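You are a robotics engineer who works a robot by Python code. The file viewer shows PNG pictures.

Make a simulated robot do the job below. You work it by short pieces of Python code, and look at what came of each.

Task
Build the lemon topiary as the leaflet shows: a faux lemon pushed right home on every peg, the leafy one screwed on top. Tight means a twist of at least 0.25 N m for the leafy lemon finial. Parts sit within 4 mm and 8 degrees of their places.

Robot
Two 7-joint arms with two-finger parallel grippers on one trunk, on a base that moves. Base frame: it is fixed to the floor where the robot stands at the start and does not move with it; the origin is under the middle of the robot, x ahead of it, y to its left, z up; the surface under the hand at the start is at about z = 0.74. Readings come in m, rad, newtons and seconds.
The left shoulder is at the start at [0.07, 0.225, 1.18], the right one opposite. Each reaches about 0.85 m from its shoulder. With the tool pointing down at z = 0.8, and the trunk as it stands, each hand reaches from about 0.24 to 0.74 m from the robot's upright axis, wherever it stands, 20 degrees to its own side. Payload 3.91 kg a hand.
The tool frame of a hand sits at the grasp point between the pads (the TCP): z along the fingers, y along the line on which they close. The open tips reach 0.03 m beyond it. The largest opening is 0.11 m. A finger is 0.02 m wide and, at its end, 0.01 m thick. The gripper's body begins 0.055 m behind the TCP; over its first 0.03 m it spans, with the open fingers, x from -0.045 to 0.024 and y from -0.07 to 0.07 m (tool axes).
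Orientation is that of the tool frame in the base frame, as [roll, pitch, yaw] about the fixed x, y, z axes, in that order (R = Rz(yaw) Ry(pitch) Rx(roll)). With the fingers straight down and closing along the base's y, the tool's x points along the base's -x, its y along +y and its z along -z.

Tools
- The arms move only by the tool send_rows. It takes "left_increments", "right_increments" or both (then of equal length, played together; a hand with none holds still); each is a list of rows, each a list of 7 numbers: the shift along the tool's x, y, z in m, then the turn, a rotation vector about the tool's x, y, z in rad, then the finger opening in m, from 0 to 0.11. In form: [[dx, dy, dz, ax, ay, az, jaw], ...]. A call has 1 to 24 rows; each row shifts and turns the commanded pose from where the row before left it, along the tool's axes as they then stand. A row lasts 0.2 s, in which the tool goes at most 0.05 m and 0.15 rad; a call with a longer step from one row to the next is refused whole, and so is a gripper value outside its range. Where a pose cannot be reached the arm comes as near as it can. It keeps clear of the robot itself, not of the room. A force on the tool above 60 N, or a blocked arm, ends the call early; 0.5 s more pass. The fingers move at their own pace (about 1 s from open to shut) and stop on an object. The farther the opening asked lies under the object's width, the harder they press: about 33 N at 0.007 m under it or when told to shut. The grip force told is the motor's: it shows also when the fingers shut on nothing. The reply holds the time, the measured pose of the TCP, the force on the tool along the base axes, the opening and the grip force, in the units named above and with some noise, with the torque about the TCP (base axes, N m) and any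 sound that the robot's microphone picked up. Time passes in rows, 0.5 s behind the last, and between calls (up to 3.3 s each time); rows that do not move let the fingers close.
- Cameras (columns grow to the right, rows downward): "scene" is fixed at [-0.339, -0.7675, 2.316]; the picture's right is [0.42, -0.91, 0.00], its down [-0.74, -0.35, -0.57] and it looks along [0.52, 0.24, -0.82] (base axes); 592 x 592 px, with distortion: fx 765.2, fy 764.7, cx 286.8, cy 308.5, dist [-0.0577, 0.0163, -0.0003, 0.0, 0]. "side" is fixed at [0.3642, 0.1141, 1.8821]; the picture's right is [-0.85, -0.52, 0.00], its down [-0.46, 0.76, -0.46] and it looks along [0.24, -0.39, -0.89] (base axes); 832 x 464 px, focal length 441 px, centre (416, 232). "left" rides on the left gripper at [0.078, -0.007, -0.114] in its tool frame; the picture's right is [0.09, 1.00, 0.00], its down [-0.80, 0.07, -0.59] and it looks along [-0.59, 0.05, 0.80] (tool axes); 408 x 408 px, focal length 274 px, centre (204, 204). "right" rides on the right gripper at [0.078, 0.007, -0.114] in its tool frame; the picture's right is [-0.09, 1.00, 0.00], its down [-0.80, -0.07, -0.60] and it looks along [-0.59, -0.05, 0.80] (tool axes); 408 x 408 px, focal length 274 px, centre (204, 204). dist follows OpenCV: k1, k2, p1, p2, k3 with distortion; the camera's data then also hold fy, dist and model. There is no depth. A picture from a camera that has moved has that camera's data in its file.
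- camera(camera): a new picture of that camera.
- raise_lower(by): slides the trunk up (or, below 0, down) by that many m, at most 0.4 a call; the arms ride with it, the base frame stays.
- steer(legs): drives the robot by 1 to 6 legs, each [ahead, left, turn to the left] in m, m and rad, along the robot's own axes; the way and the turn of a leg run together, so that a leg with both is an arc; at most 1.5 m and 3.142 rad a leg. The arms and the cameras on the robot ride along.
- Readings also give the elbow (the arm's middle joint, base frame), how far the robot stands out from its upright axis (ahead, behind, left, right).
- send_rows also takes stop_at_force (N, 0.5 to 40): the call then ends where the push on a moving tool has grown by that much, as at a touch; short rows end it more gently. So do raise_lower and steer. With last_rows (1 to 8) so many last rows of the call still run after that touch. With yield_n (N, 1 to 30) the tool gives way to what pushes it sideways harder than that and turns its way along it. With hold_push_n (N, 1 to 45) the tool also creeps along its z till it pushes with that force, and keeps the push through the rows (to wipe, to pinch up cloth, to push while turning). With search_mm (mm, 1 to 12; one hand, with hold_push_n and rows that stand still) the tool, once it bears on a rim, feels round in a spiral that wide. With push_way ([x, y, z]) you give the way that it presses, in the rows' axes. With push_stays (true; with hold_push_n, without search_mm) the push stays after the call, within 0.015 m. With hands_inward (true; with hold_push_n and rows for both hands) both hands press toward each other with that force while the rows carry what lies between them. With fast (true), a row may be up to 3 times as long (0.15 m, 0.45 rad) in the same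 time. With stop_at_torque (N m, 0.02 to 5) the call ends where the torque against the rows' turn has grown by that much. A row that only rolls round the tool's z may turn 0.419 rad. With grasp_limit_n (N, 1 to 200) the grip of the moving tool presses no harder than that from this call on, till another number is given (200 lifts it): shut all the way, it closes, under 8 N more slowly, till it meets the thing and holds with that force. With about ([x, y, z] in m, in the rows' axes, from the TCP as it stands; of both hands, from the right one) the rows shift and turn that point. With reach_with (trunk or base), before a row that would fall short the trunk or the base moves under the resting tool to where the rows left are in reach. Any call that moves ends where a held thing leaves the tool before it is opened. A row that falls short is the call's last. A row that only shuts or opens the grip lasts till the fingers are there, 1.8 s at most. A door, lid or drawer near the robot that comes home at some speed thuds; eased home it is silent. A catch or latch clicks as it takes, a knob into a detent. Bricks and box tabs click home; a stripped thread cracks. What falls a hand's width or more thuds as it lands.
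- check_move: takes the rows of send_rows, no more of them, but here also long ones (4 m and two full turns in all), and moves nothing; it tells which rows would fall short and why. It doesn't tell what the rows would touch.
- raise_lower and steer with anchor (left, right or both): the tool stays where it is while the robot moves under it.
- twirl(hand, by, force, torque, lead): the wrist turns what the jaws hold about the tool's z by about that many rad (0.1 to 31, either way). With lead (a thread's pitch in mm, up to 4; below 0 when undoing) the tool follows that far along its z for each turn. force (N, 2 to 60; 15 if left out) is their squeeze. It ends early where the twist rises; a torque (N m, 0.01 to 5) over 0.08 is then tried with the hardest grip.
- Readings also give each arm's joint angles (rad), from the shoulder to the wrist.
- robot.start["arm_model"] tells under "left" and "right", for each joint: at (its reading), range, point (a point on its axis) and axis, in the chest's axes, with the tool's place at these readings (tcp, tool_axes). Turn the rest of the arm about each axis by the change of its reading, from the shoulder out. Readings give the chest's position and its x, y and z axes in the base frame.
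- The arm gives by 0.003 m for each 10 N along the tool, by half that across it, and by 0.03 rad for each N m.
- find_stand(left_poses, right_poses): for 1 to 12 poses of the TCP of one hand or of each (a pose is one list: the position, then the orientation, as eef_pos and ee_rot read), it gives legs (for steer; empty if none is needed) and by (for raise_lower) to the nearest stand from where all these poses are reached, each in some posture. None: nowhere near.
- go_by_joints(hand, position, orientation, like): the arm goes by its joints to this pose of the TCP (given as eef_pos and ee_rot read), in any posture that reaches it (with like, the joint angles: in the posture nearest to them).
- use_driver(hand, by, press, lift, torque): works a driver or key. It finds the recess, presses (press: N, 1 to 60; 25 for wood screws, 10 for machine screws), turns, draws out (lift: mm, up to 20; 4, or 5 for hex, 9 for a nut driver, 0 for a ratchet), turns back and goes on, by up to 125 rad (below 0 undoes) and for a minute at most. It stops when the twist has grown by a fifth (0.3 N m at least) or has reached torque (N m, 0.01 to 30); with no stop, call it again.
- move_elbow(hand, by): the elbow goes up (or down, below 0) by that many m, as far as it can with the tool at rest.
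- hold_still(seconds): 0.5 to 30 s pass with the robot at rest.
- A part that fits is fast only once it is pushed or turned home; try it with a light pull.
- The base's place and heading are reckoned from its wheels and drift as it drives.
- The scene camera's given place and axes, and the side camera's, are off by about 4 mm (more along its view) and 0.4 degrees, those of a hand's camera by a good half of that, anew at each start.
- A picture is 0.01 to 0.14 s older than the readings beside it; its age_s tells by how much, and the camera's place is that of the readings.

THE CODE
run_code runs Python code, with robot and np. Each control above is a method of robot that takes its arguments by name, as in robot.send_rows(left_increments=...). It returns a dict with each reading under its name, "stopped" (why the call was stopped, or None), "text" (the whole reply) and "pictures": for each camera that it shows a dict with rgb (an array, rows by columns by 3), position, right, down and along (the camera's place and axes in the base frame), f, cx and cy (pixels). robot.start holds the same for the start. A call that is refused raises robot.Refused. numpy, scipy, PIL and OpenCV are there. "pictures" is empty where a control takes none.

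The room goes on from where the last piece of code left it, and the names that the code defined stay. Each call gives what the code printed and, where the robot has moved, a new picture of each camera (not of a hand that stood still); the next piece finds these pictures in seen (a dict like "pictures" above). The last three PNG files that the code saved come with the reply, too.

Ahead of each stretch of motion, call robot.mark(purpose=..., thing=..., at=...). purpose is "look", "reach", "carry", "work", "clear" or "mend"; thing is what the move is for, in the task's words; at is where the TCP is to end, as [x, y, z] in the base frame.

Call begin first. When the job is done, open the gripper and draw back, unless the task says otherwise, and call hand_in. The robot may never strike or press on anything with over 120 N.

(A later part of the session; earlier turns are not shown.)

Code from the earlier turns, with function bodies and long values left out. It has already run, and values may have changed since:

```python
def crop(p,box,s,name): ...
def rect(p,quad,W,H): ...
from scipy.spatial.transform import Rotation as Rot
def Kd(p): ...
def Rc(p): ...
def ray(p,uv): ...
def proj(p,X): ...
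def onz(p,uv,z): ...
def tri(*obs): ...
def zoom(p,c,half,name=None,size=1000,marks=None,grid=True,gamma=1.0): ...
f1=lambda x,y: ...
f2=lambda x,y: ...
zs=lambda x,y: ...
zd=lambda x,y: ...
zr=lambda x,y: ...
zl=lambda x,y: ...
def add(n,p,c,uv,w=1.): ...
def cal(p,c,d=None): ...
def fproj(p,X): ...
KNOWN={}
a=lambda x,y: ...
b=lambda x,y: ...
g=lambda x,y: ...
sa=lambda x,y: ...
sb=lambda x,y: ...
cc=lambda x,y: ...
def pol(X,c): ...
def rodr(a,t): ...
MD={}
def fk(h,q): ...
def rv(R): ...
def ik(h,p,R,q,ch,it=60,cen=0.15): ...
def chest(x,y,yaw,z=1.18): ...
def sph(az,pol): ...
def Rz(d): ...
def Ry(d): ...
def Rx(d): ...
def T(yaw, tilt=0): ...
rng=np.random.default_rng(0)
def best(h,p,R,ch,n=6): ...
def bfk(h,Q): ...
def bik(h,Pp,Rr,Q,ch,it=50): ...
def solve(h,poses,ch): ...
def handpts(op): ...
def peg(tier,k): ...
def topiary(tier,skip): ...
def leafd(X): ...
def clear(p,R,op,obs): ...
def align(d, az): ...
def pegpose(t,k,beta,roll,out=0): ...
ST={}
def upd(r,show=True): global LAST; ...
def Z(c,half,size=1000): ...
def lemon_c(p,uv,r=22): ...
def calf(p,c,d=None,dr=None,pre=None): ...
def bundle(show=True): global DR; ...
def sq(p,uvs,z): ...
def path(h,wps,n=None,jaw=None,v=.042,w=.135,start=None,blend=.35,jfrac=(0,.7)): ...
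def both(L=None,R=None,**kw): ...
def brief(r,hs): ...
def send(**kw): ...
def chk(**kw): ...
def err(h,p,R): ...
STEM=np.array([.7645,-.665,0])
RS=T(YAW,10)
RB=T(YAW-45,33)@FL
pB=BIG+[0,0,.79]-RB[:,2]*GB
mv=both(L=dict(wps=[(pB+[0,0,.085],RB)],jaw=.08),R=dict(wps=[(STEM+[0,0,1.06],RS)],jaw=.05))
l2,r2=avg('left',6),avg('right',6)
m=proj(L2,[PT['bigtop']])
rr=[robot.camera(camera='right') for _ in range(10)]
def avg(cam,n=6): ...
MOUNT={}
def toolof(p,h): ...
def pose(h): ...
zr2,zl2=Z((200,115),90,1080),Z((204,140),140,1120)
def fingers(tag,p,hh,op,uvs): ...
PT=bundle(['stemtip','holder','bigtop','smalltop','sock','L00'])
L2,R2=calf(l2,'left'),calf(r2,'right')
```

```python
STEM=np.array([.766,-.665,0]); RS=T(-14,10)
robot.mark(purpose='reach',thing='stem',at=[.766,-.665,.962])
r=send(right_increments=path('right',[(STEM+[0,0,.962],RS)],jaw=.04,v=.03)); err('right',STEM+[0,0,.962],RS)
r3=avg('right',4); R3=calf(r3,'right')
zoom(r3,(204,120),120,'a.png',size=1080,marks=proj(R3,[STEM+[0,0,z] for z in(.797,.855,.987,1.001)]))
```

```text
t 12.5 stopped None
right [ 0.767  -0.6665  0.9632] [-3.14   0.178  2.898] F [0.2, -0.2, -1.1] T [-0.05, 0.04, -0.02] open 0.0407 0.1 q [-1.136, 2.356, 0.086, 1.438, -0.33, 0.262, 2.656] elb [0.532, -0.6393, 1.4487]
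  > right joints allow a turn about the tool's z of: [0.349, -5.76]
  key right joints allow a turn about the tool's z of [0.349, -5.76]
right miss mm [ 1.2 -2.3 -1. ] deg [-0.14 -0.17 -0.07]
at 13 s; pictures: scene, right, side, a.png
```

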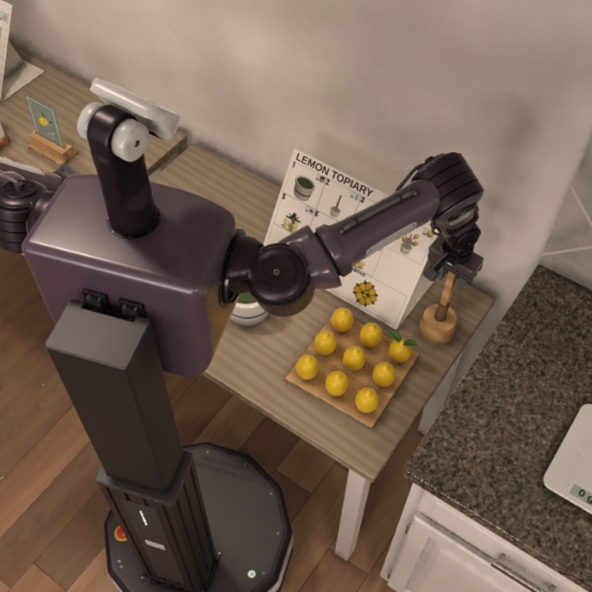

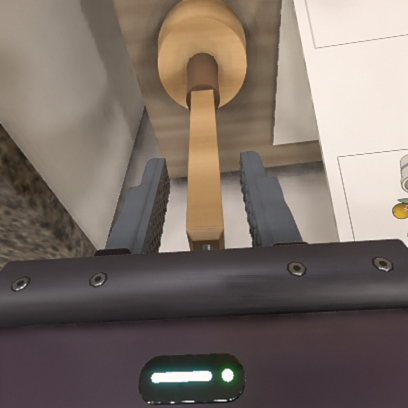

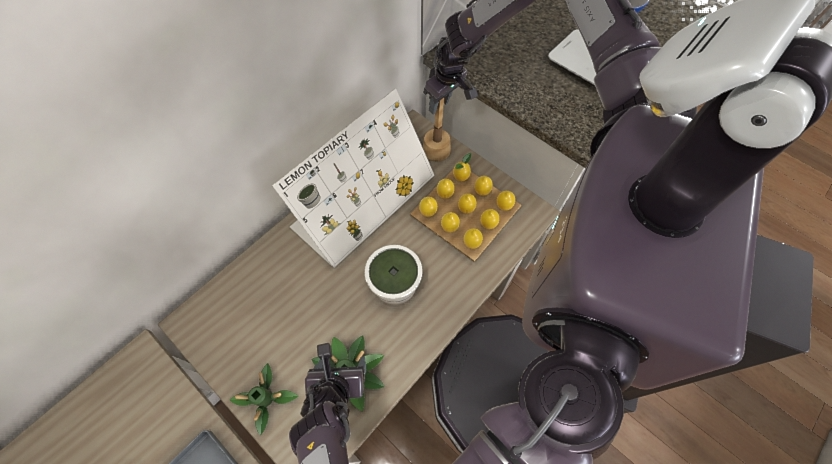

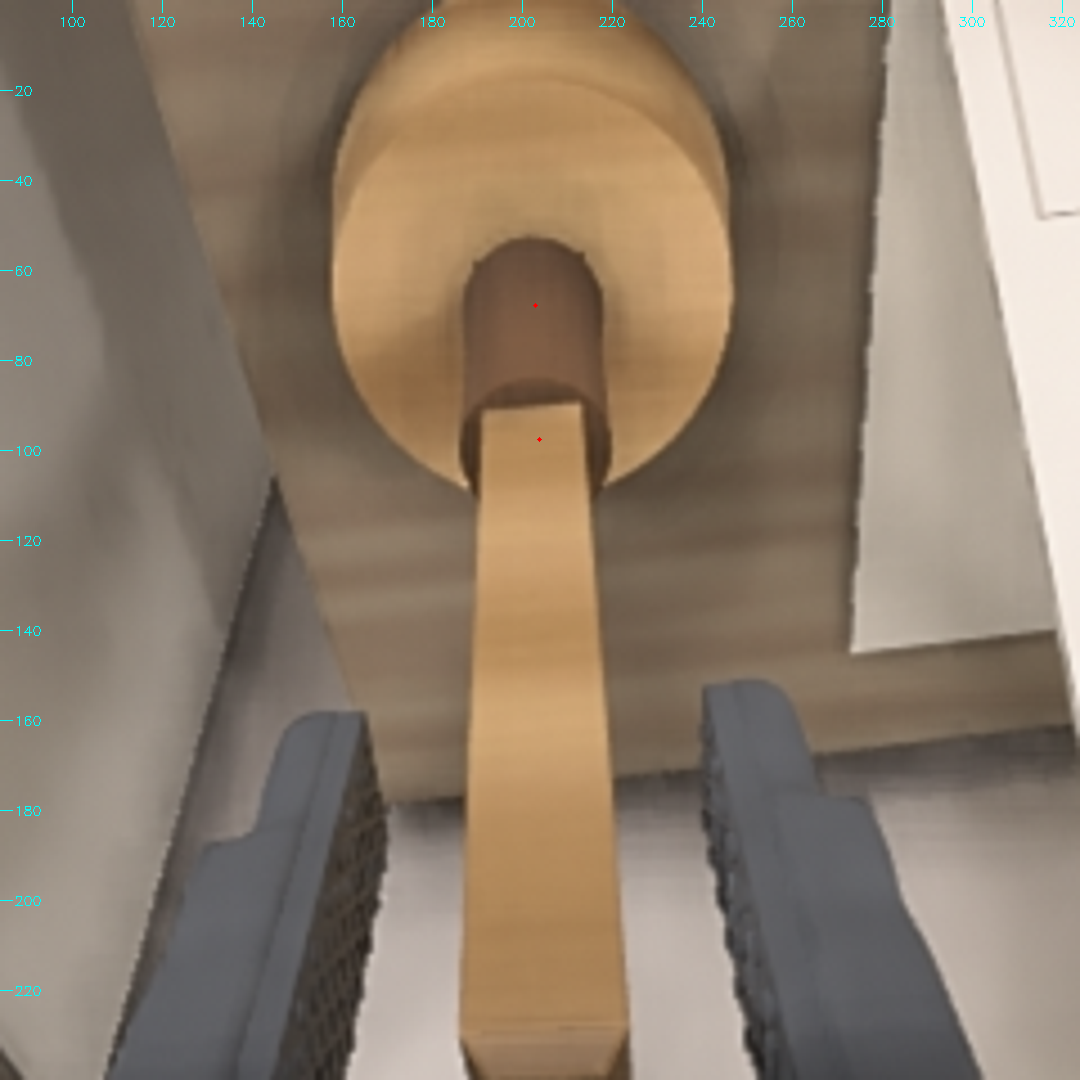

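```python
z3=Z((204,120),120,1080)
for u,v,z in[((482,409),(582,404),.855),((461,1030),(627,1024),.982),((473,262),(584,253),.797)]:
    a_,b_=onz(R3,z3(*u),z),onz(R3,z3(*v),z); d=b_-a_; print(a_,b_,np.linalg.norm(d),np.degrees(np.arctan2(d[1],d[0]))-90,(a_+b_)/2+sph(-14,90)*np.linalg.norm(d)/2)
print(r['pictures'].keys(), toolof(r['pictures']['right'],'right')[0] if 'right' in r['pictures'] else None, toolof(r3,'right')[0],toolof(seen['right'],'right')[0],pose('right')[0])
```

```text
[ 0.7579 -0.6722  0.855 ] [ 0.7626 -0.6565  0.855 ] 0.016423024941895327 -16.40275296062866 [ 0.7682 -0.6663  0.855 ]
[ 0.7605 -0.673   0.982 ] [ 0.765  -0.6579  0.982 ] 0.01576052371147823 -16.663584177733824 [ 0.7704 -0.6673  0.982 ]
[ 0.7543 -0.6738  0.797 ] [ 0.7599 -0.6529  0.797 ] 0.021639430240198352 -14.895336859735863 [ 0.7676 -0.666   0.797 ]
dict_keys([]) None [ 0.7672 -0.6673  0.961 ] [ 0.7672 -0.6673  0.961 ] [ 0.7672 -0.6673  0.961 ]
at 13 s; pictures: none, as the robot has not moved
```

```python
def rel(h,dp=(0,0,0),dR=np.eye(3),n=1,jaw=None,R0=None):
    """rows for a shift and turn given in base axes"""
    R0=pose(h)[1] if R0 is None else R0
    return path(h,[(np.array(dp,float),dR@R0)],n=n,jaw=jaw,start=(np.zeros(3),R0))
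def still(j,n=1): return [[0,0,0,0,0,0,j]]*n
p0,R0=pose('right')
r=send(right_increments=rel('right',(.001,0,0),Rz(-2.2),1,.02)+still(.006))
robot.mark(purpose='carry',thing='stem',at=[.633,-.211,1.02])
r=send(right_increments=rel('right',(0,0,.085),n=7))
r4=avg('right',4); R4=calf(r4,'right'); s4=avg('scene',4); d4=avg('side',4)
zoom(r4,(204,80),80,'a.png'); zoom(s4,(445,295),45,'b.png'); zoom(d4,(440,118),40,'c.png')
```

```text
t 13.4 stopped None
right [ 0.769  -0.666   0.9604] [-3.138  0.177  2.856] F [-0.1, -0.1, -0.4] T [-0.01, -0.01, 0.01] open 0.0158 27.7 q [-1.14, 2.391, 0.052, 1.433, -0.297, 0.274, 2.733] elb [0.5401, -0.6299, 1.4482]
  > right joints allow a turn about the tool's z of: [0.175, -5.934]
  key right joints allow a turn about the tool's z of [0.175, -5.934]
t 15.3 stopped None
right [ 0.7685 -0.6642  1.0459] [-3.138  0.177  2.856] F [-0.1, -0.6, -0.7] T [0.02, 0.0, -0.02] open 0.0158 28.4 q [-0.841, 2.309, 0.049, 1.566, -0.534, 0.314, 2.616] elb [0.4963, -0.6533, 1.4992]
  > right joints allow a turn about the tool's z of: [0.524, -5.76]
  key right joints allow a turn about the tool's z of [0.524, -5.76]
at 15 s; pictures: scene, right, side, a.png, b.png, c.png
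```

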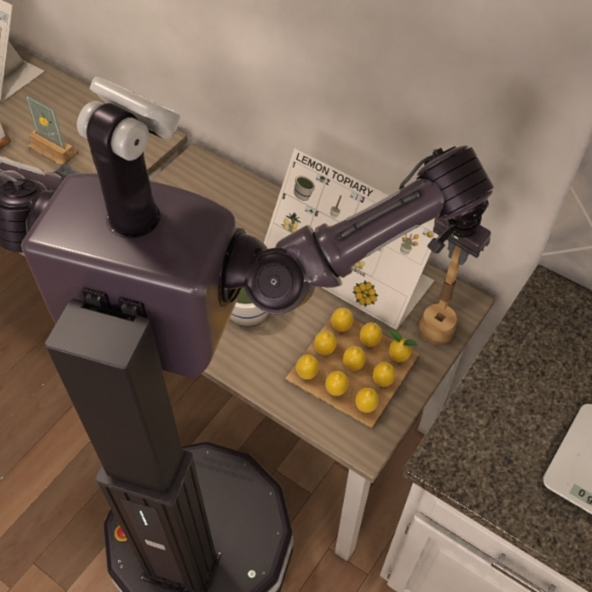

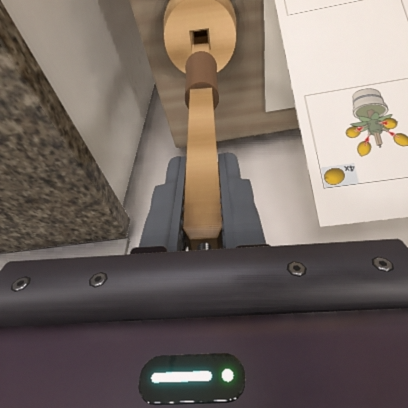

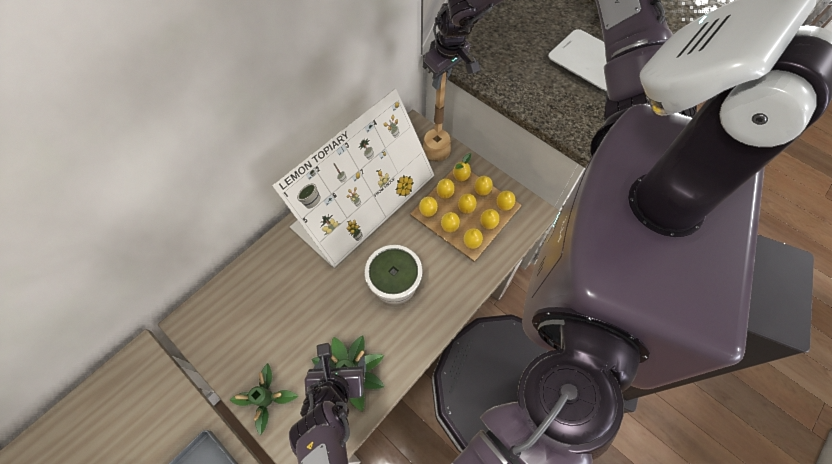

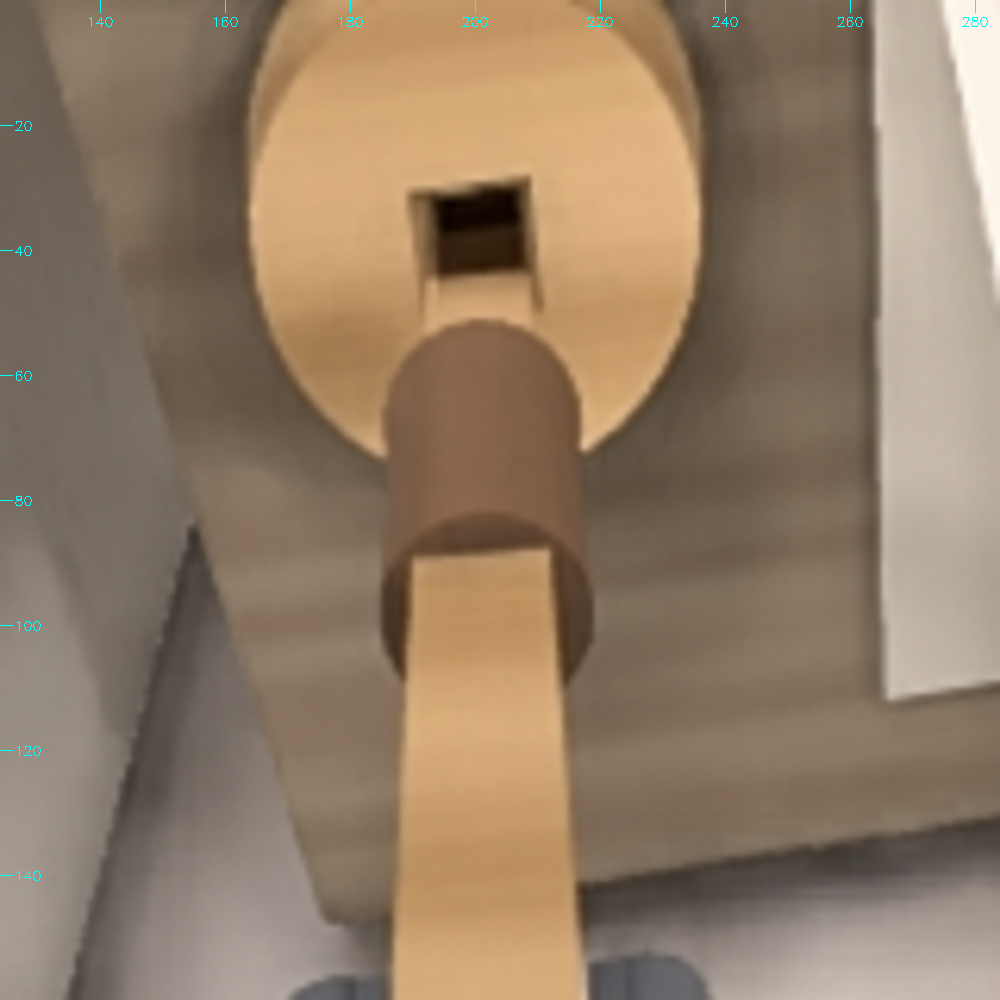

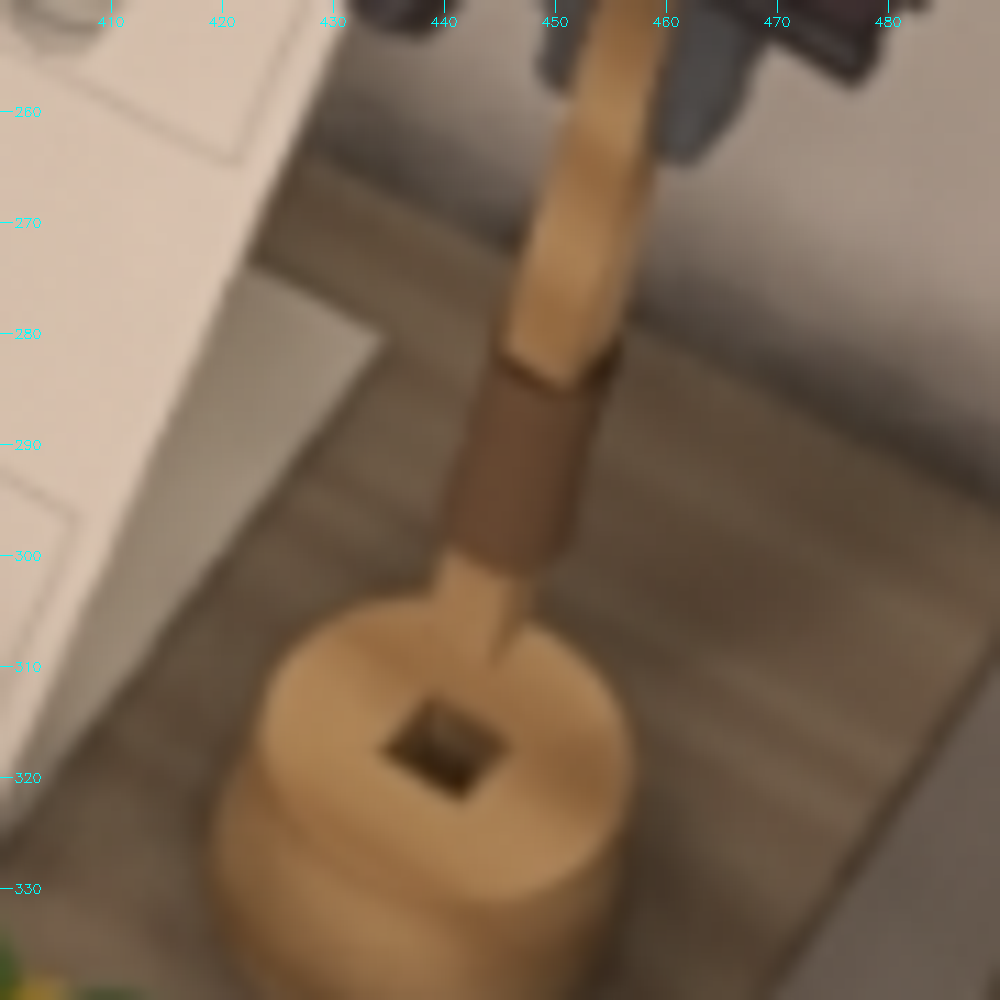

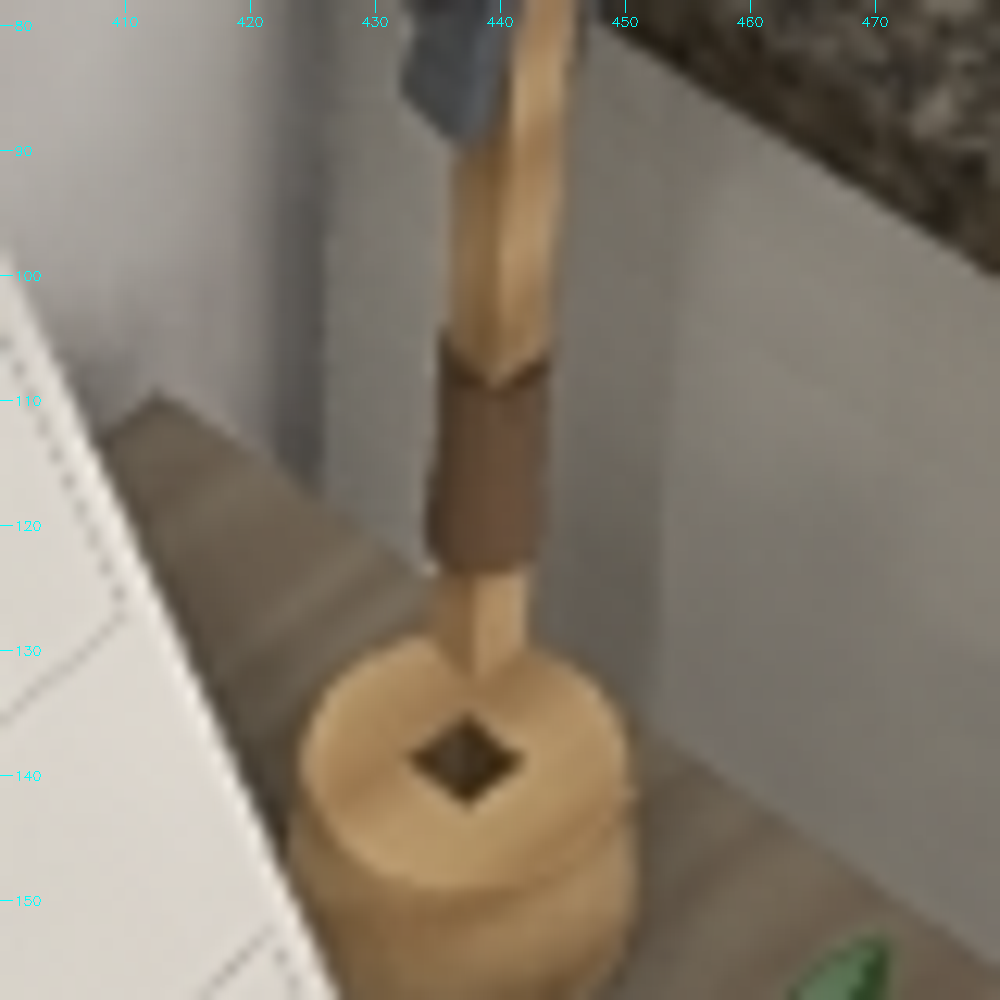

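```python
S4,D4=calf(s4,'scene'),calf(d4,'side')
za,zb,zc_=Z((204,80),80),Z((445,295),45),Z((440,118),40)
p4,Rt4=toolof(r4,'right'); print(p4)
print('shoulder',tri((S4,zb(556,352)),(D4,zc_(496,352)),(R4,za(487,600))))
print('collar bottom',tri((S4,zb(505,535)),(D4,zc_(487,540)),(R4,za(483,415))))
print('tenon corner',tri((S4,zb(495,660)),(D4,zc_(475,680))))
def model(zs,w,yaw,c): return [c+[0,0,zs]+Rz(yaw)@[sx*w/2,sy*w/2,0] for sx,sy in((-1,-1),(-1,1),(1,1),(1,-1))]
c=np.array([.7685,-.6655,0])
m=np.vstack([proj(R4,model(z,w,-16.3,c)) for z,w in((.94,.016),(1.067,.016),(.842,.018))]); print(m)
zoom(r4,(204,150),115,'a.png',size=1380,marks=m)
```

```text
[ 0.7674 -0.6644  1.0476]
shoulder (array([ 0.7648, -0.6642,  0.9406]), [0.9, 0.8, 1.1])
collar bottom (array([ 0.7648, -0.6647,  0.8782]), [1.3, 1.0, 1.7])
tenon corner (array([ 0.7682, -0.6691,  0.8256]), [2.2, 2.2])
[[189.0307  91.7877]
 [210.409   89.859 ]
 [211.7806 109.9344]
 [191.5456 111.6833]
 [182.2404 223.8384]
 [219.6262 221.3924]
 [221.0979 243.2395]
 [187.074  245.3257]
 [190.1651  46.8803]
 [208.2909  45.0921]
 [209.5608  64.3139]
 [192.2636  65.9576]]
at 15 s; pictures: a.png
```

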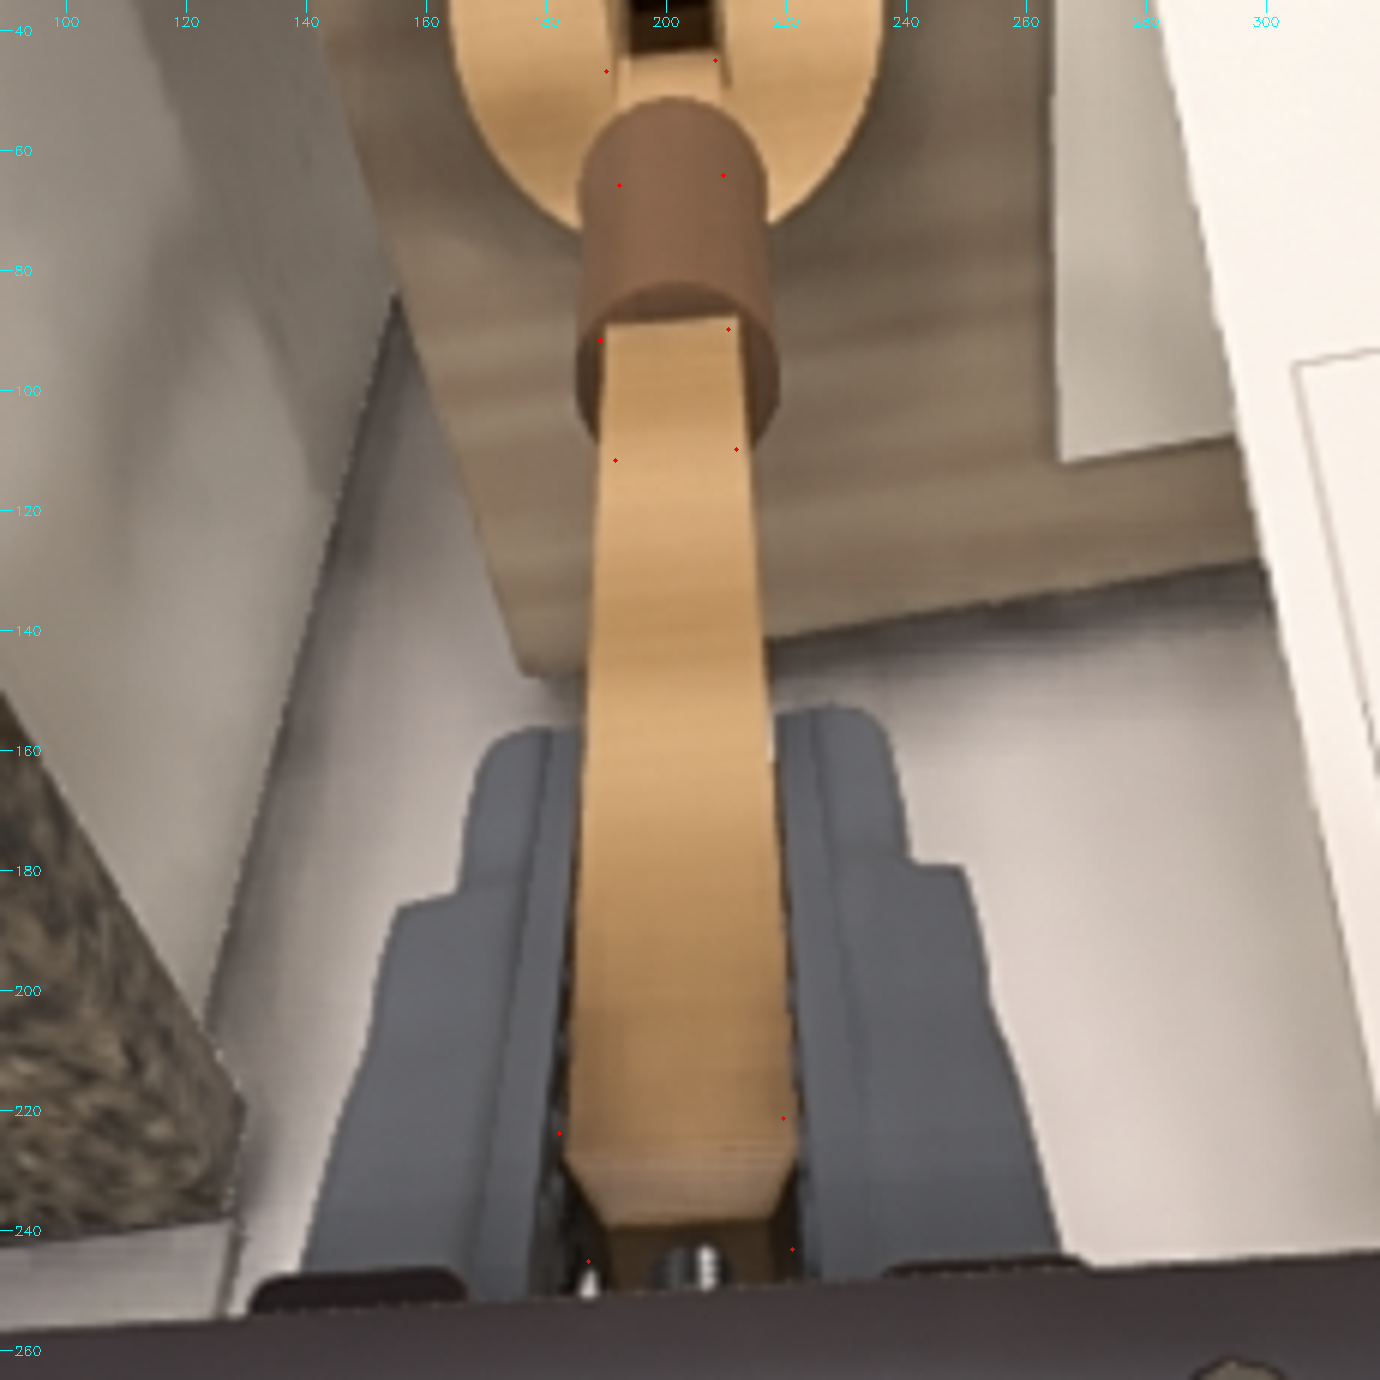

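```python
POT=np.array([.6325,-.2111,0]); RS=T(-9.3,10)
mv=dict(right_increments=path('right',[((.70,-.59,1.095),T(-14,10)),((.64,-.26,1.095),RS),(POT+[.001,0,1.064],RS)],v=.04))
print(len(mv['right_increments'])); c=chk(**mv)
if 'every row is in reach' in c['text']:
    r=send(**mv); err('right',POT+[.001,0,1.064],RS)
    r5=avg('right',4); R5=calf(r5,'right'); d5=avg('side',4); D5=calf(d5,'side')
    zoom(r5,(200,55),55,'a.png',size=1100); zoom(d5,(394,250),45,'b.png',size=990)
```

```text
16
right hand would fall short: row 9, 10, 11, 12, 13, 14, 15 (row 9: joint 1, 7 at its end (1 is at the shoulder); short by 0.01 m and 0.0 rad; another posture of the arm reaches the last pose; with reach_with the robot looks for a place from which the rows are in reach)
at 15 s; pictures: scene, side
```

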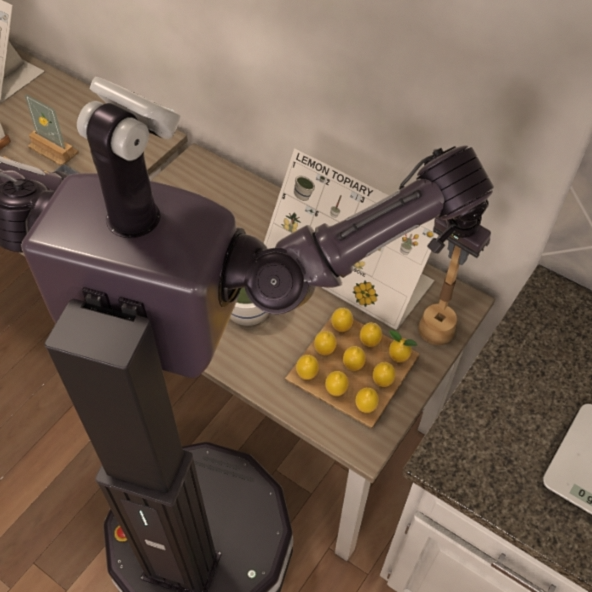

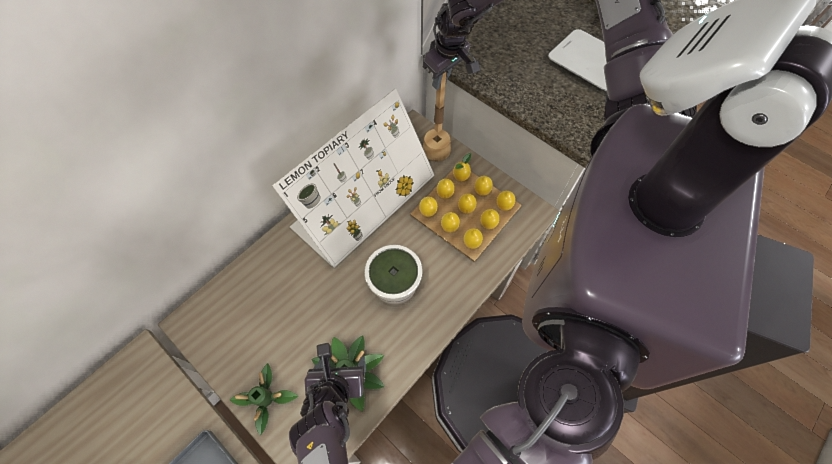

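```python
def CH(): return np.array(ST['chest position'],float),Rot.from_matrix(np.array(ST['chest axes']).T).as_matrix()
def sols(h,p,R,n=60,ch=None):
    m=MD[h]; Q0=rng.uniform(m['lo'],m['hi'],(n,7)); Q,e,mg,pts=bik(h,np.tile(p,(n,1)),np.tile(R,(n,1,1)),Q0,ch or CH(),it=80)
    out=[]
    for i in np.argsort(-mg):
        if e[i]<.002 and all(np.abs(Q[i]-Q[j]).max()>.6 for j in out): out.append(i)
    for i in out[:4]: print('   ',round(mg[i],2),np.round(Q[i],2),'elbow',np.round(pts[i,3],2))
    return [Q[i] for i in out]
C0=POT.copy()
for nm,(p,R) in [('now',pose('right')),('pot0',(POT+[0,0,1.05],T(-9,10))),('pot90',(POT+[0,0,1.05],T(81,10))),('pick',(np.array([.5,-.43,.795]),T(-8,48)))]+[('peg%d%d'%(t,k),pegpose(t,k,(48,42)[t],0,.02)) for t in(0,1) for k in range(4)]+[('fin',(POT+[0,0,1.1],T(0,0)))]:
    print(nm); sols('right',p,R)
RS=T(80.7,10)
mv=dict(right_increments=path('right',[((.70,-.59,1.095),T(5,10)),((.64,-.26,1.095),T(75,10)),(POT+[0,.001,1.064],RS)],v=.04))
print(len(mv['right_increments'])); c=chk(**mv)
```

```text
now
    0.28 [ 1.61 -0.1   1.86  1.42  1.19 -0.06 -2.48] elbow [ 0.6  -0.4   1.38]
    0.27 [ 1.56  1.25 -1.79  1.42 -1.2  -0.07  2.15] elbow [ 0.45 -0.72  1.37]
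    0.24 [-0.91  2.17  0.26  1.52 -0.73  0.25  2.48] elbow [ 0.48 -0.68  1.47]
    0.2 [ 0.36  0.19  0.54  1.58  0.02 -1.8  -0.17] elbow [ 0.43 -0.51  1.11]
pot0
    0.28 [ 1.97  0.1  -2.23  1.87 -0.95  0.06 -2.72] elbow [ 0.59 -0.43  1.48]
    0.05 [ 0.19  0.05 -0.65  1.93  0.04 -1.96  0.9 ] elbow [ 0.38 -0.45  1.09]
pot90
    0.36 [ 1.65  0.44 -1.89  1.85 -1.1  -0.03  1.68] elbow [ 0.6  -0.53  1.39]
    0.05 [ 0.09 -0.12 -0.45  1.93  0.18 -1.96 -0.99] elbow [ 0.35 -0.41  1.08]
pick
    0.54 [-0.5   0.56 -0.87  1.65  0.93 -0.36  0.65] elbow [ 0.21 -0.61  1.14]
    0.07 [ 2.79  2.49  2.04  1.63  1.04 -0.46  0.76] elbow [ 0.25 -0.63  1.14]
peg00
    0.12 [ 0.34 -0.15 -0.36  1.41  0.22 -1.88  0.48] elbow [ 0.41 -0.39  1.11]
    0.12 [ 1.36  0.23 -1.72  1.17 -1.35 -0.    2.83] elbow [ 0.6  -0.47  1.31]
    0.04 [ 1.8   0.01 -2.51  1.36 -0.65  0.51 -2.96] elbow [ 0.6  -0.41  1.43]
peg01
    0.23 [ 1.53 -0.15 -2.05  1.19 -1.23  0.15  1.68] elbow [ 0.59 -0.36  1.36]
    0.13 [ 0.36 -0.17 -0.73  1.39  0.19 -1.88 -0.71] elbow [ 0.41 -0.38  1.11]
peg02
    0.29 [ 1.55  0.12 -2.04  1.84 -1.17 -0.26  0.44] elbow [ 0.6  -0.44  1.36]
    0.2 [ 0.    0.11 -0.75  1.94 -0.1  -1.8  -1.98] elbow [ 0.32 -0.47  1.08]
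peg03
    0.36 [ 1.4   0.64 -1.86  1.87 -1.11 -0.24 -1.65] elbow [ 0.57 -0.59  1.33]
    0.21 [-0.09  0.   -0.36  1.95  0.31 -1.8   1.94] elbow [ 0.3  -0.45  1.08]
peg10
    0.26 [ 1.71  0.12 -1.97  1.44 -1.21  0.18  2.42] elbow [ 0.6  -0.43  1.41]
    0.01 [ 0.38 -0.16 -0.52  1.59  0.14 -2.   -0.05] elbow [ 0.42 -0.38  1.11]
peg11
    0.33 [ 1.78  0.07 -1.99  1.72 -1.14  0.14  1.16] elbow [ 0.6  -0.42  1.43]
peg12
    0.31 [ 1.79  0.37 -2.02  2.02 -1.15  0.03 -0.44] elbow [ 0.6  -0.51  1.43]
peg13
    0.31 [ 1.78  0.4  -2.04  1.74 -1.15  0.12 -2.29] elbow [ 0.6  -0.52  1.43]
fin
    0.16 [ 2.22  0.06 -2.37  1.87 -0.69  0.43 -2.85] elbow [ 0.55 -0.43  1.55]
16
right hand would fall short: row 13, 14, 15, 16 (row 13: joint 1, 2 at its end (1 is at the shoulder); short by 0.008 m and 0.035 rad; another posture of the arm reaches the last pose; with reach_with the robot looks for a place from which the rows are in reach)
at 15 s; pictures: scene, side
```

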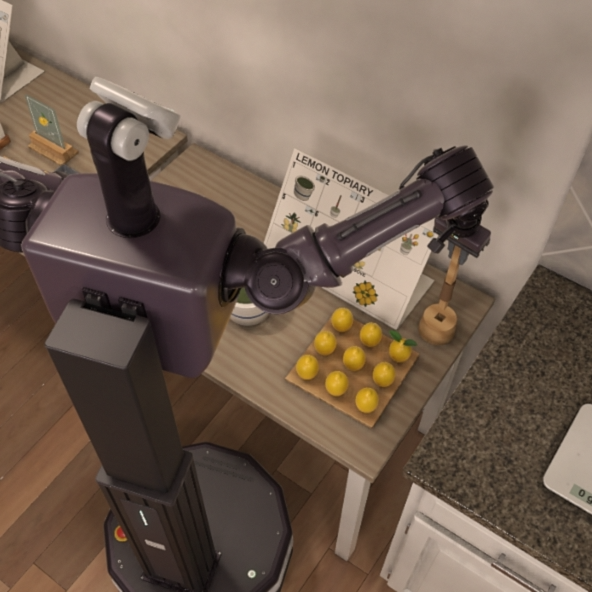

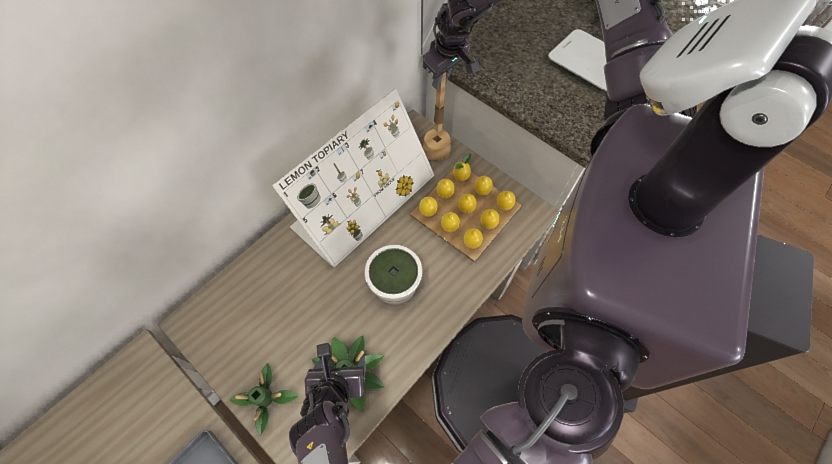

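```python
r=upd(robot.move_elbow(hand='right',by=-.14),False); brief(r,['right'])
for hd in(-9.3,80.7):
    RS=T(hd,10)
    mv=dict(right_increments=path('right',[((.70,-.59,1.095),T(-16+(hd+16)*.22,10)),((.64,-.26,1.095),T(hd-(hd+16)*.05,10)),(POT+sph(hd,90)*.001+[0,0,1.064],RS)],v=.04))
    print(hd,len(mv['right_increments'])); c=chk(**mv)
```

```text
t 16.8 stopped None
right [ 0.7684 -0.6645  1.0461] [-3.138  0.179  2.856] F [0.7, -0.2, -0.9] T [-0.01, -0.05, -0.01] open 0.0158 28.8 q [-1.121, 1.965, 0.721, 1.489, -1.016, 0.084, 2.286] elb [0.459, -0.7112, 1.4171]
  > right hand out of reach, approached as far as the arm can: row 1
  key right hand out of reach, approached as far as the arm can row 1
-9.3 16
right hand would fall short: row 9, 10, 11, 12, 13, 14, 15 (row 9: joint 1, 7 at its end (1 is at the shoulder); short by 0.012 m and 0.0 rad; another posture of the arm reaches the last pose; with reach_with the robot looks for a place from which the rows are in reach)
80.7 16
right hand would fall short: row 13, 14, 15, 16 (row 13: joint 1, 2 at its end (1 is at the shoulder); short by 0.007 m and 0.017 rad; another posture of the arm reaches the last pose; with reach_with the robot looks for a place from which the rows are in reach)
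at 17 s; pictures: scene, side
```

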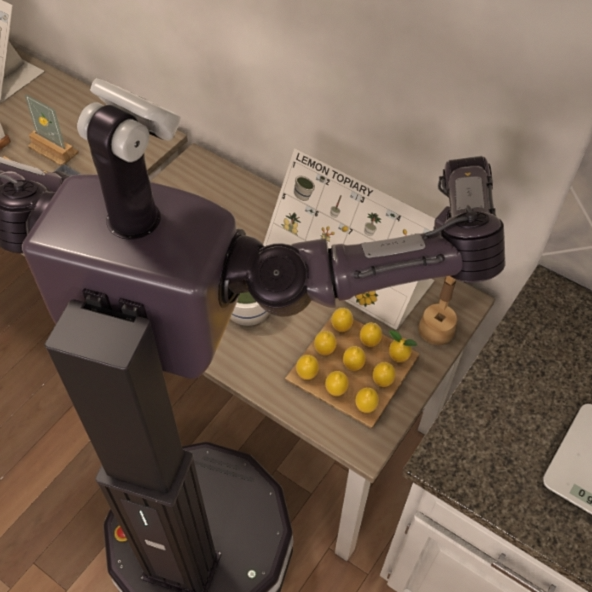

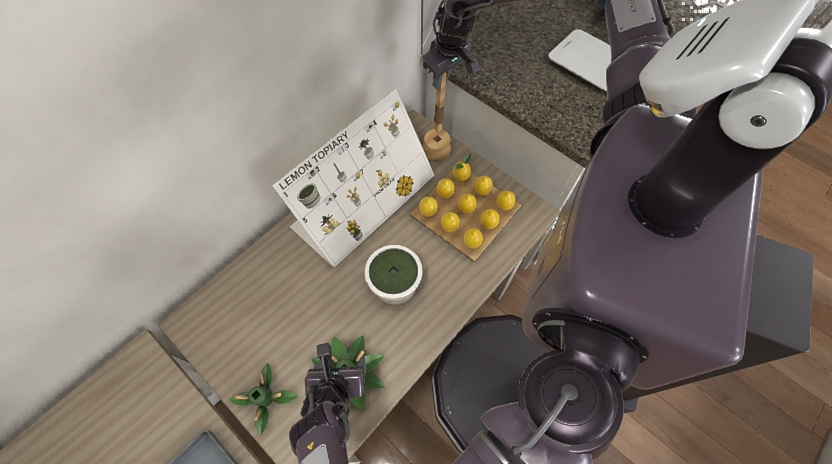

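```python
def fkw(h,Q,ch=None):
    cp,cR=ch or CH(); t,R,pts,_=bfk(h,np.atleast_2d(Q)); return t@cR.T+cp,cR@R,pts@cR.T+cp
def ik1(h,p,R,q,it=60):
    Q,e,mg,pts=bik(h,np.array([p],float),R[None],np.array([q],float),CH(),it); return Q[0],e[0],mg[0]
qn=np.array(ST['right_joint angles']); t_,R_,_=fkw('right',qn); print(t_,pose('right')[0])
foot=T(-16.3,10).T@np.array([0,0,-.207])
def jpath(h,q0,q1,pt,n=11):
    Q=np.linspace(q0,q1,n); t_,R_,pts=fkw(h,Q)
    for i in range(n): print('  tcp',np.round(t_[i],3),'tilt',round(np.degrees(np.arccos(-R_[i][2,2]))),'pt',np.round(t_[i]+R_[i]@pt,3),'elb',np.round(pts[i,3],2))
for hd in (80.7,):
    q1,e,mg=ik1('right',POT+[0,0,1.10],T(hd,10),[1.65,.44,-1.89,1.85,-1.1,-.03,1.68]); print(q1,e,mg)
    jpath('right',qn,q1,foot)
    q0,e,mg=ik1('right',[.68,-.6,1.12],T(0,10),qn); print(q0,e,mg)
    jpath('right',q0,q1,foot)
```

```text
[[ 0.7639 -0.6638  1.0493]] [ 0.7672 -0.6646  1.0478]
[ 1.8188  0.4408 -1.906   1.9102 -1.1086  0.1045  1.7639] 2.2749817266656244e-16 0.3574582922952292
  tcp [ 0.764 -0.664  1.049] tilt 10 pt [ 0.765 -0.664  0.842] elb [ 0.46 -0.71  1.42]
  tcp [ 0.729 -0.716  1.058] tilt 11 pt [ 0.734 -0.712  0.851] elb [ 0.41 -0.73  1.42]
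  tcp [ 0.696 -0.721  1.04 ] tilt 11 pt [ 0.702 -0.697  0.834] elb [ 0.38 -0.75  1.39]
  tcp [ 0.681 -0.677  1.01 ] tilt 16 pt [ 0.687 -0.623  0.81 ] elb [ 0.36 -0.75  1.35]
  tcp [ 0.684 -0.592  0.989] tilt 24 pt [ 0.687 -0.507  0.8  ] elb [ 0.36 -0.74  1.31]
  tcp [ 0.694 -0.483  0.991] tilt 33 pt [ 0.687 -0.372  0.816] elb [ 0.4  -0.72  1.27]
  tcp [ 0.696 -0.37   1.017] tilt 38 pt [ 0.672 -0.248  0.852] elb [ 0.44 -0.69  1.25]
  tcp [ 0.68  -0.275  1.053] tilt 40 pt [ 0.639 -0.159  0.887] elb [ 0.5  -0.66  1.26]
  tcp [ 0.651 -0.212  1.082] tilt 35 pt [ 0.604 -0.121  0.902] elb [ 0.55 -0.61  1.3 ]
  tcp [ 0.629 -0.191  1.095] tilt 24 pt [ 0.595 -0.14   0.897] elb [ 0.58 -0.57  1.36]
  tcp [ 0.632 -0.211  1.1  ] tilt 10 pt [ 0.632 -0.211  0.893] elb [ 0.59 -0.53  1.44]
[-0.311   1.971   0.0658  1.9944 -1.0332  0.1282  2.2741] 2.5621811212257344e-16 0.43288539948968574
  tcp [ 0.68 -0.6   1.12] tilt 10 pt [ 0.68  -0.6    0.913] elb [ 0.39 -0.72  1.48]
  tcp [ 0.669 -0.602  1.103] tilt 12 pt [ 0.672 -0.577  0.898] elb [ 0.37 -0.74  1.44]
  tcp [ 0.665 -0.574  1.082] tilt 18 pt [ 0.668 -0.522  0.882] elb [ 0.36 -0.75  1.4 ]
  tcp [ 0.667 -0.522  1.065] tilt 25 pt [ 0.667 -0.443  0.874] elb [ 0.37 -0.75  1.36]
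  tcp [ 0.67  -0.454  1.06 ] tilt 31 pt [ 0.662 -0.354  0.878] elb [ 0.39 -0.74  1.32]
  tcp [ 0.67  -0.38   1.065] tilt 36 pt [ 0.649 -0.269  0.892] elb [ 0.43 -0.72  1.3 ]
  tcp [ 0.661 -0.309  1.078] tilt 38 pt [ 0.627 -0.199  0.906] elb [ 0.48 -0.69  1.29]
  tcp [ 0.646 -0.252  1.091] tilt 36 pt [ 0.603 -0.155  0.913] elb [ 0.52 -0.65  1.3 ]
  tcp [ 0.63  -0.215  1.098] tilt 30 pt [ 0.587 -0.142  0.909] elb [ 0.56 -0.61  1.34]
  tcp [ 0.622 -0.202  1.099] tilt 21 pt [ 0.594 -0.162  0.898] elb [ 0.58 -0.57  1.38]
  tcp [ 0.632 -0.211  1.1  ] tilt 10 pt [ 0.632 -0.211  0.893] elb [ 0.59 -0.53  1.44]
at 17 s; pictures: none, as the robot has not moved
```

```python
robot.mark(purpose='carry',thing='stem',at=[.633,-.211,1.064])
r=send(right_increments=path('right',[((.68,-.58,1.14),T(5,10))]))
qn=np.array(ST['right_joint angles'])
q1,e,mg=ik1('right',POT+[0,0,1.09],T(80.7,10),[1.65,.44,-1.89,1.85,-1.1,-.03,1.68]); print(q1,e,mg)
jpath('right',qn,q1,foot)
```

```text
t 18.6 stopped None
right [ 0.6817 -0.5799  1.1376] [ 3.141  0.177 -3.056] F [-0.6, -0.2, -1.0] T [0.01, 0.01, 0.01] open 0.0158 28.5 q [-0.553, 1.759, 0.534, 2.009, -1.326, 0.033, 2.168] elb [0.3895, -0.7402, 1.4191]
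  > right joints allow a turn about the tool's z of: [0.698, -5.236]
  key right joints allow a turn about the tool's z of [0.698, -5.236]
[ 1.7834  0.4405 -1.9031  1.9015 -1.1081  0.075   1.7514] 1.7185525928692677e-16 0.35793868247546645
  tcp [ 0.678 -0.579  1.141] tilt 10 pt [ 0.68  -0.579  0.934] elb [ 0.39 -0.74  1.42]
  tcp [ 0.668 -0.583  1.121] tilt 12 pt [ 0.67  -0.559  0.915] elb [ 0.37 -0.75  1.39]
  tcp [ 0.665 -0.557  1.098] tilt 18 pt [ 0.665 -0.507  0.897] elb [ 0.36 -0.75  1.35]
  tcp [ 0.667 -0.507  1.08 ] tilt 25 pt [ 0.664 -0.43   0.888] elb [ 0.37 -0.74  1.32]
  tcp [ 0.67  -0.439  1.074] tilt 31 pt [ 0.66  -0.341  0.892] elb [ 0.4  -0.73  1.28]
  tcp [ 0.668 -0.363  1.079] tilt 36 pt [ 0.646 -0.254  0.905] elb [ 0.44 -0.7   1.27]
  tcp [ 0.658 -0.292  1.09 ] tilt 38 pt [ 0.623 -0.182  0.919] elb [ 0.48 -0.67  1.27]
  tcp [ 0.64  -0.236  1.1  ] tilt 36 pt [ 0.596 -0.138  0.923] elb [ 0.52 -0.64  1.28]
  tcp [ 0.622 -0.201  1.102] tilt 31 pt [ 0.579 -0.127  0.913] elb [ 0.56 -0.6   1.32]
  tcp [ 0.616 -0.192  1.096] tilt 21 pt [ 0.588 -0.152  0.895] elb [ 0.58 -0.57  1.37]
  tcp [ 0.633 -0.211  1.09 ] tilt 10 pt [ 0.633 -0.211  0.883] elb [ 0.59 -0.53  1.43]
at 19 s; pictures: scene, right, side
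```

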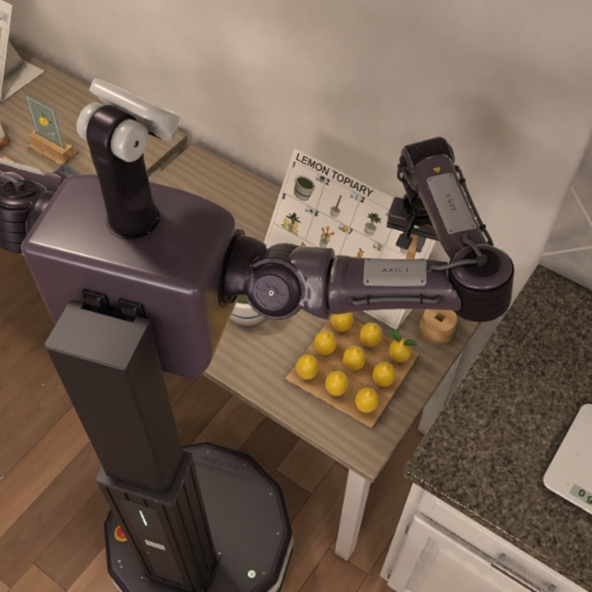

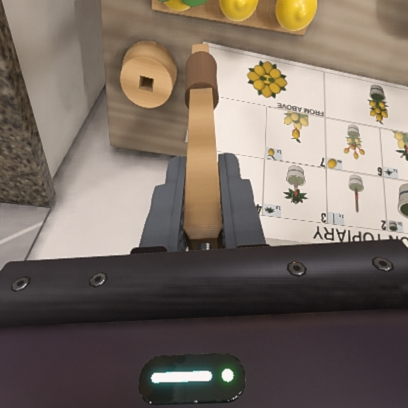

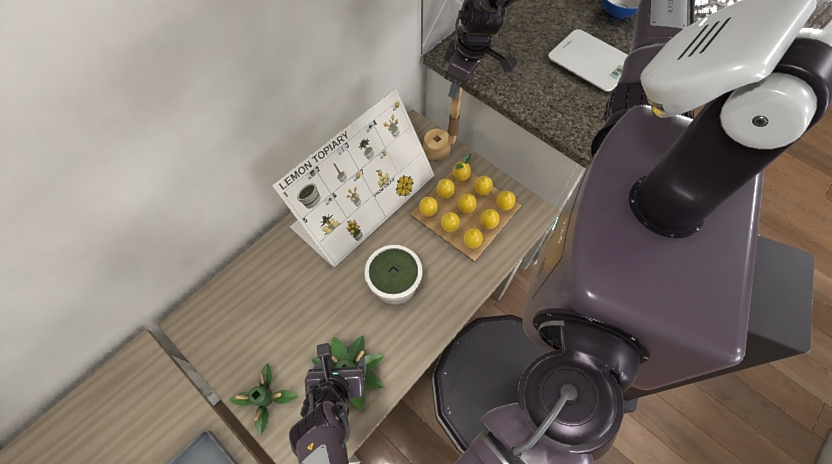

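```python
def rpy(R): return [float(x) for x in Rot.from_matrix(R).as_euler('xyz')]
def fl(v): return [float(x) for x in v]
RS=T(80.7,10)
r=upd(robot.go_by_joints(hand='right',position=fl(POT+[0,.001,1.085]),orientation=rpy(RS),like=fl(q1)),False); brief(r,['right']); err('right',POT+[0,.001,1.085],RS)
r5=avg('right',4); R5=calf(r5,'right'); d5=avg('side',4); D5=calf(d5,'side')
zoom(r5,(200,60),60,'a.png',size=1080); zoom(d5,(394,250),45,'b.png',size=990)
```

```text
Traceback (most recent call last):
  File "code30", line 5, in <module>
    r=upd(robot.go_by_joints(hand='right',position=fl(POT+[0,.001,1.085]),orientation=rpy(RS),like=fl(q1)),False); brief(r,['right']); err('right',POT+[0,.001,1.085],RS)
          ~~~~~~~~~~~~~~~~~~^^^^^^^^^^^^^^^^^^^^^^^^^^^^^^^^^^^^^^^^^^^^^^^^^^^^^^^^^^^^^^^^^^^^^^^^^^^^^^
Refused: it found no way there; nothing moved
at 19 s; pictures: scene, side
```

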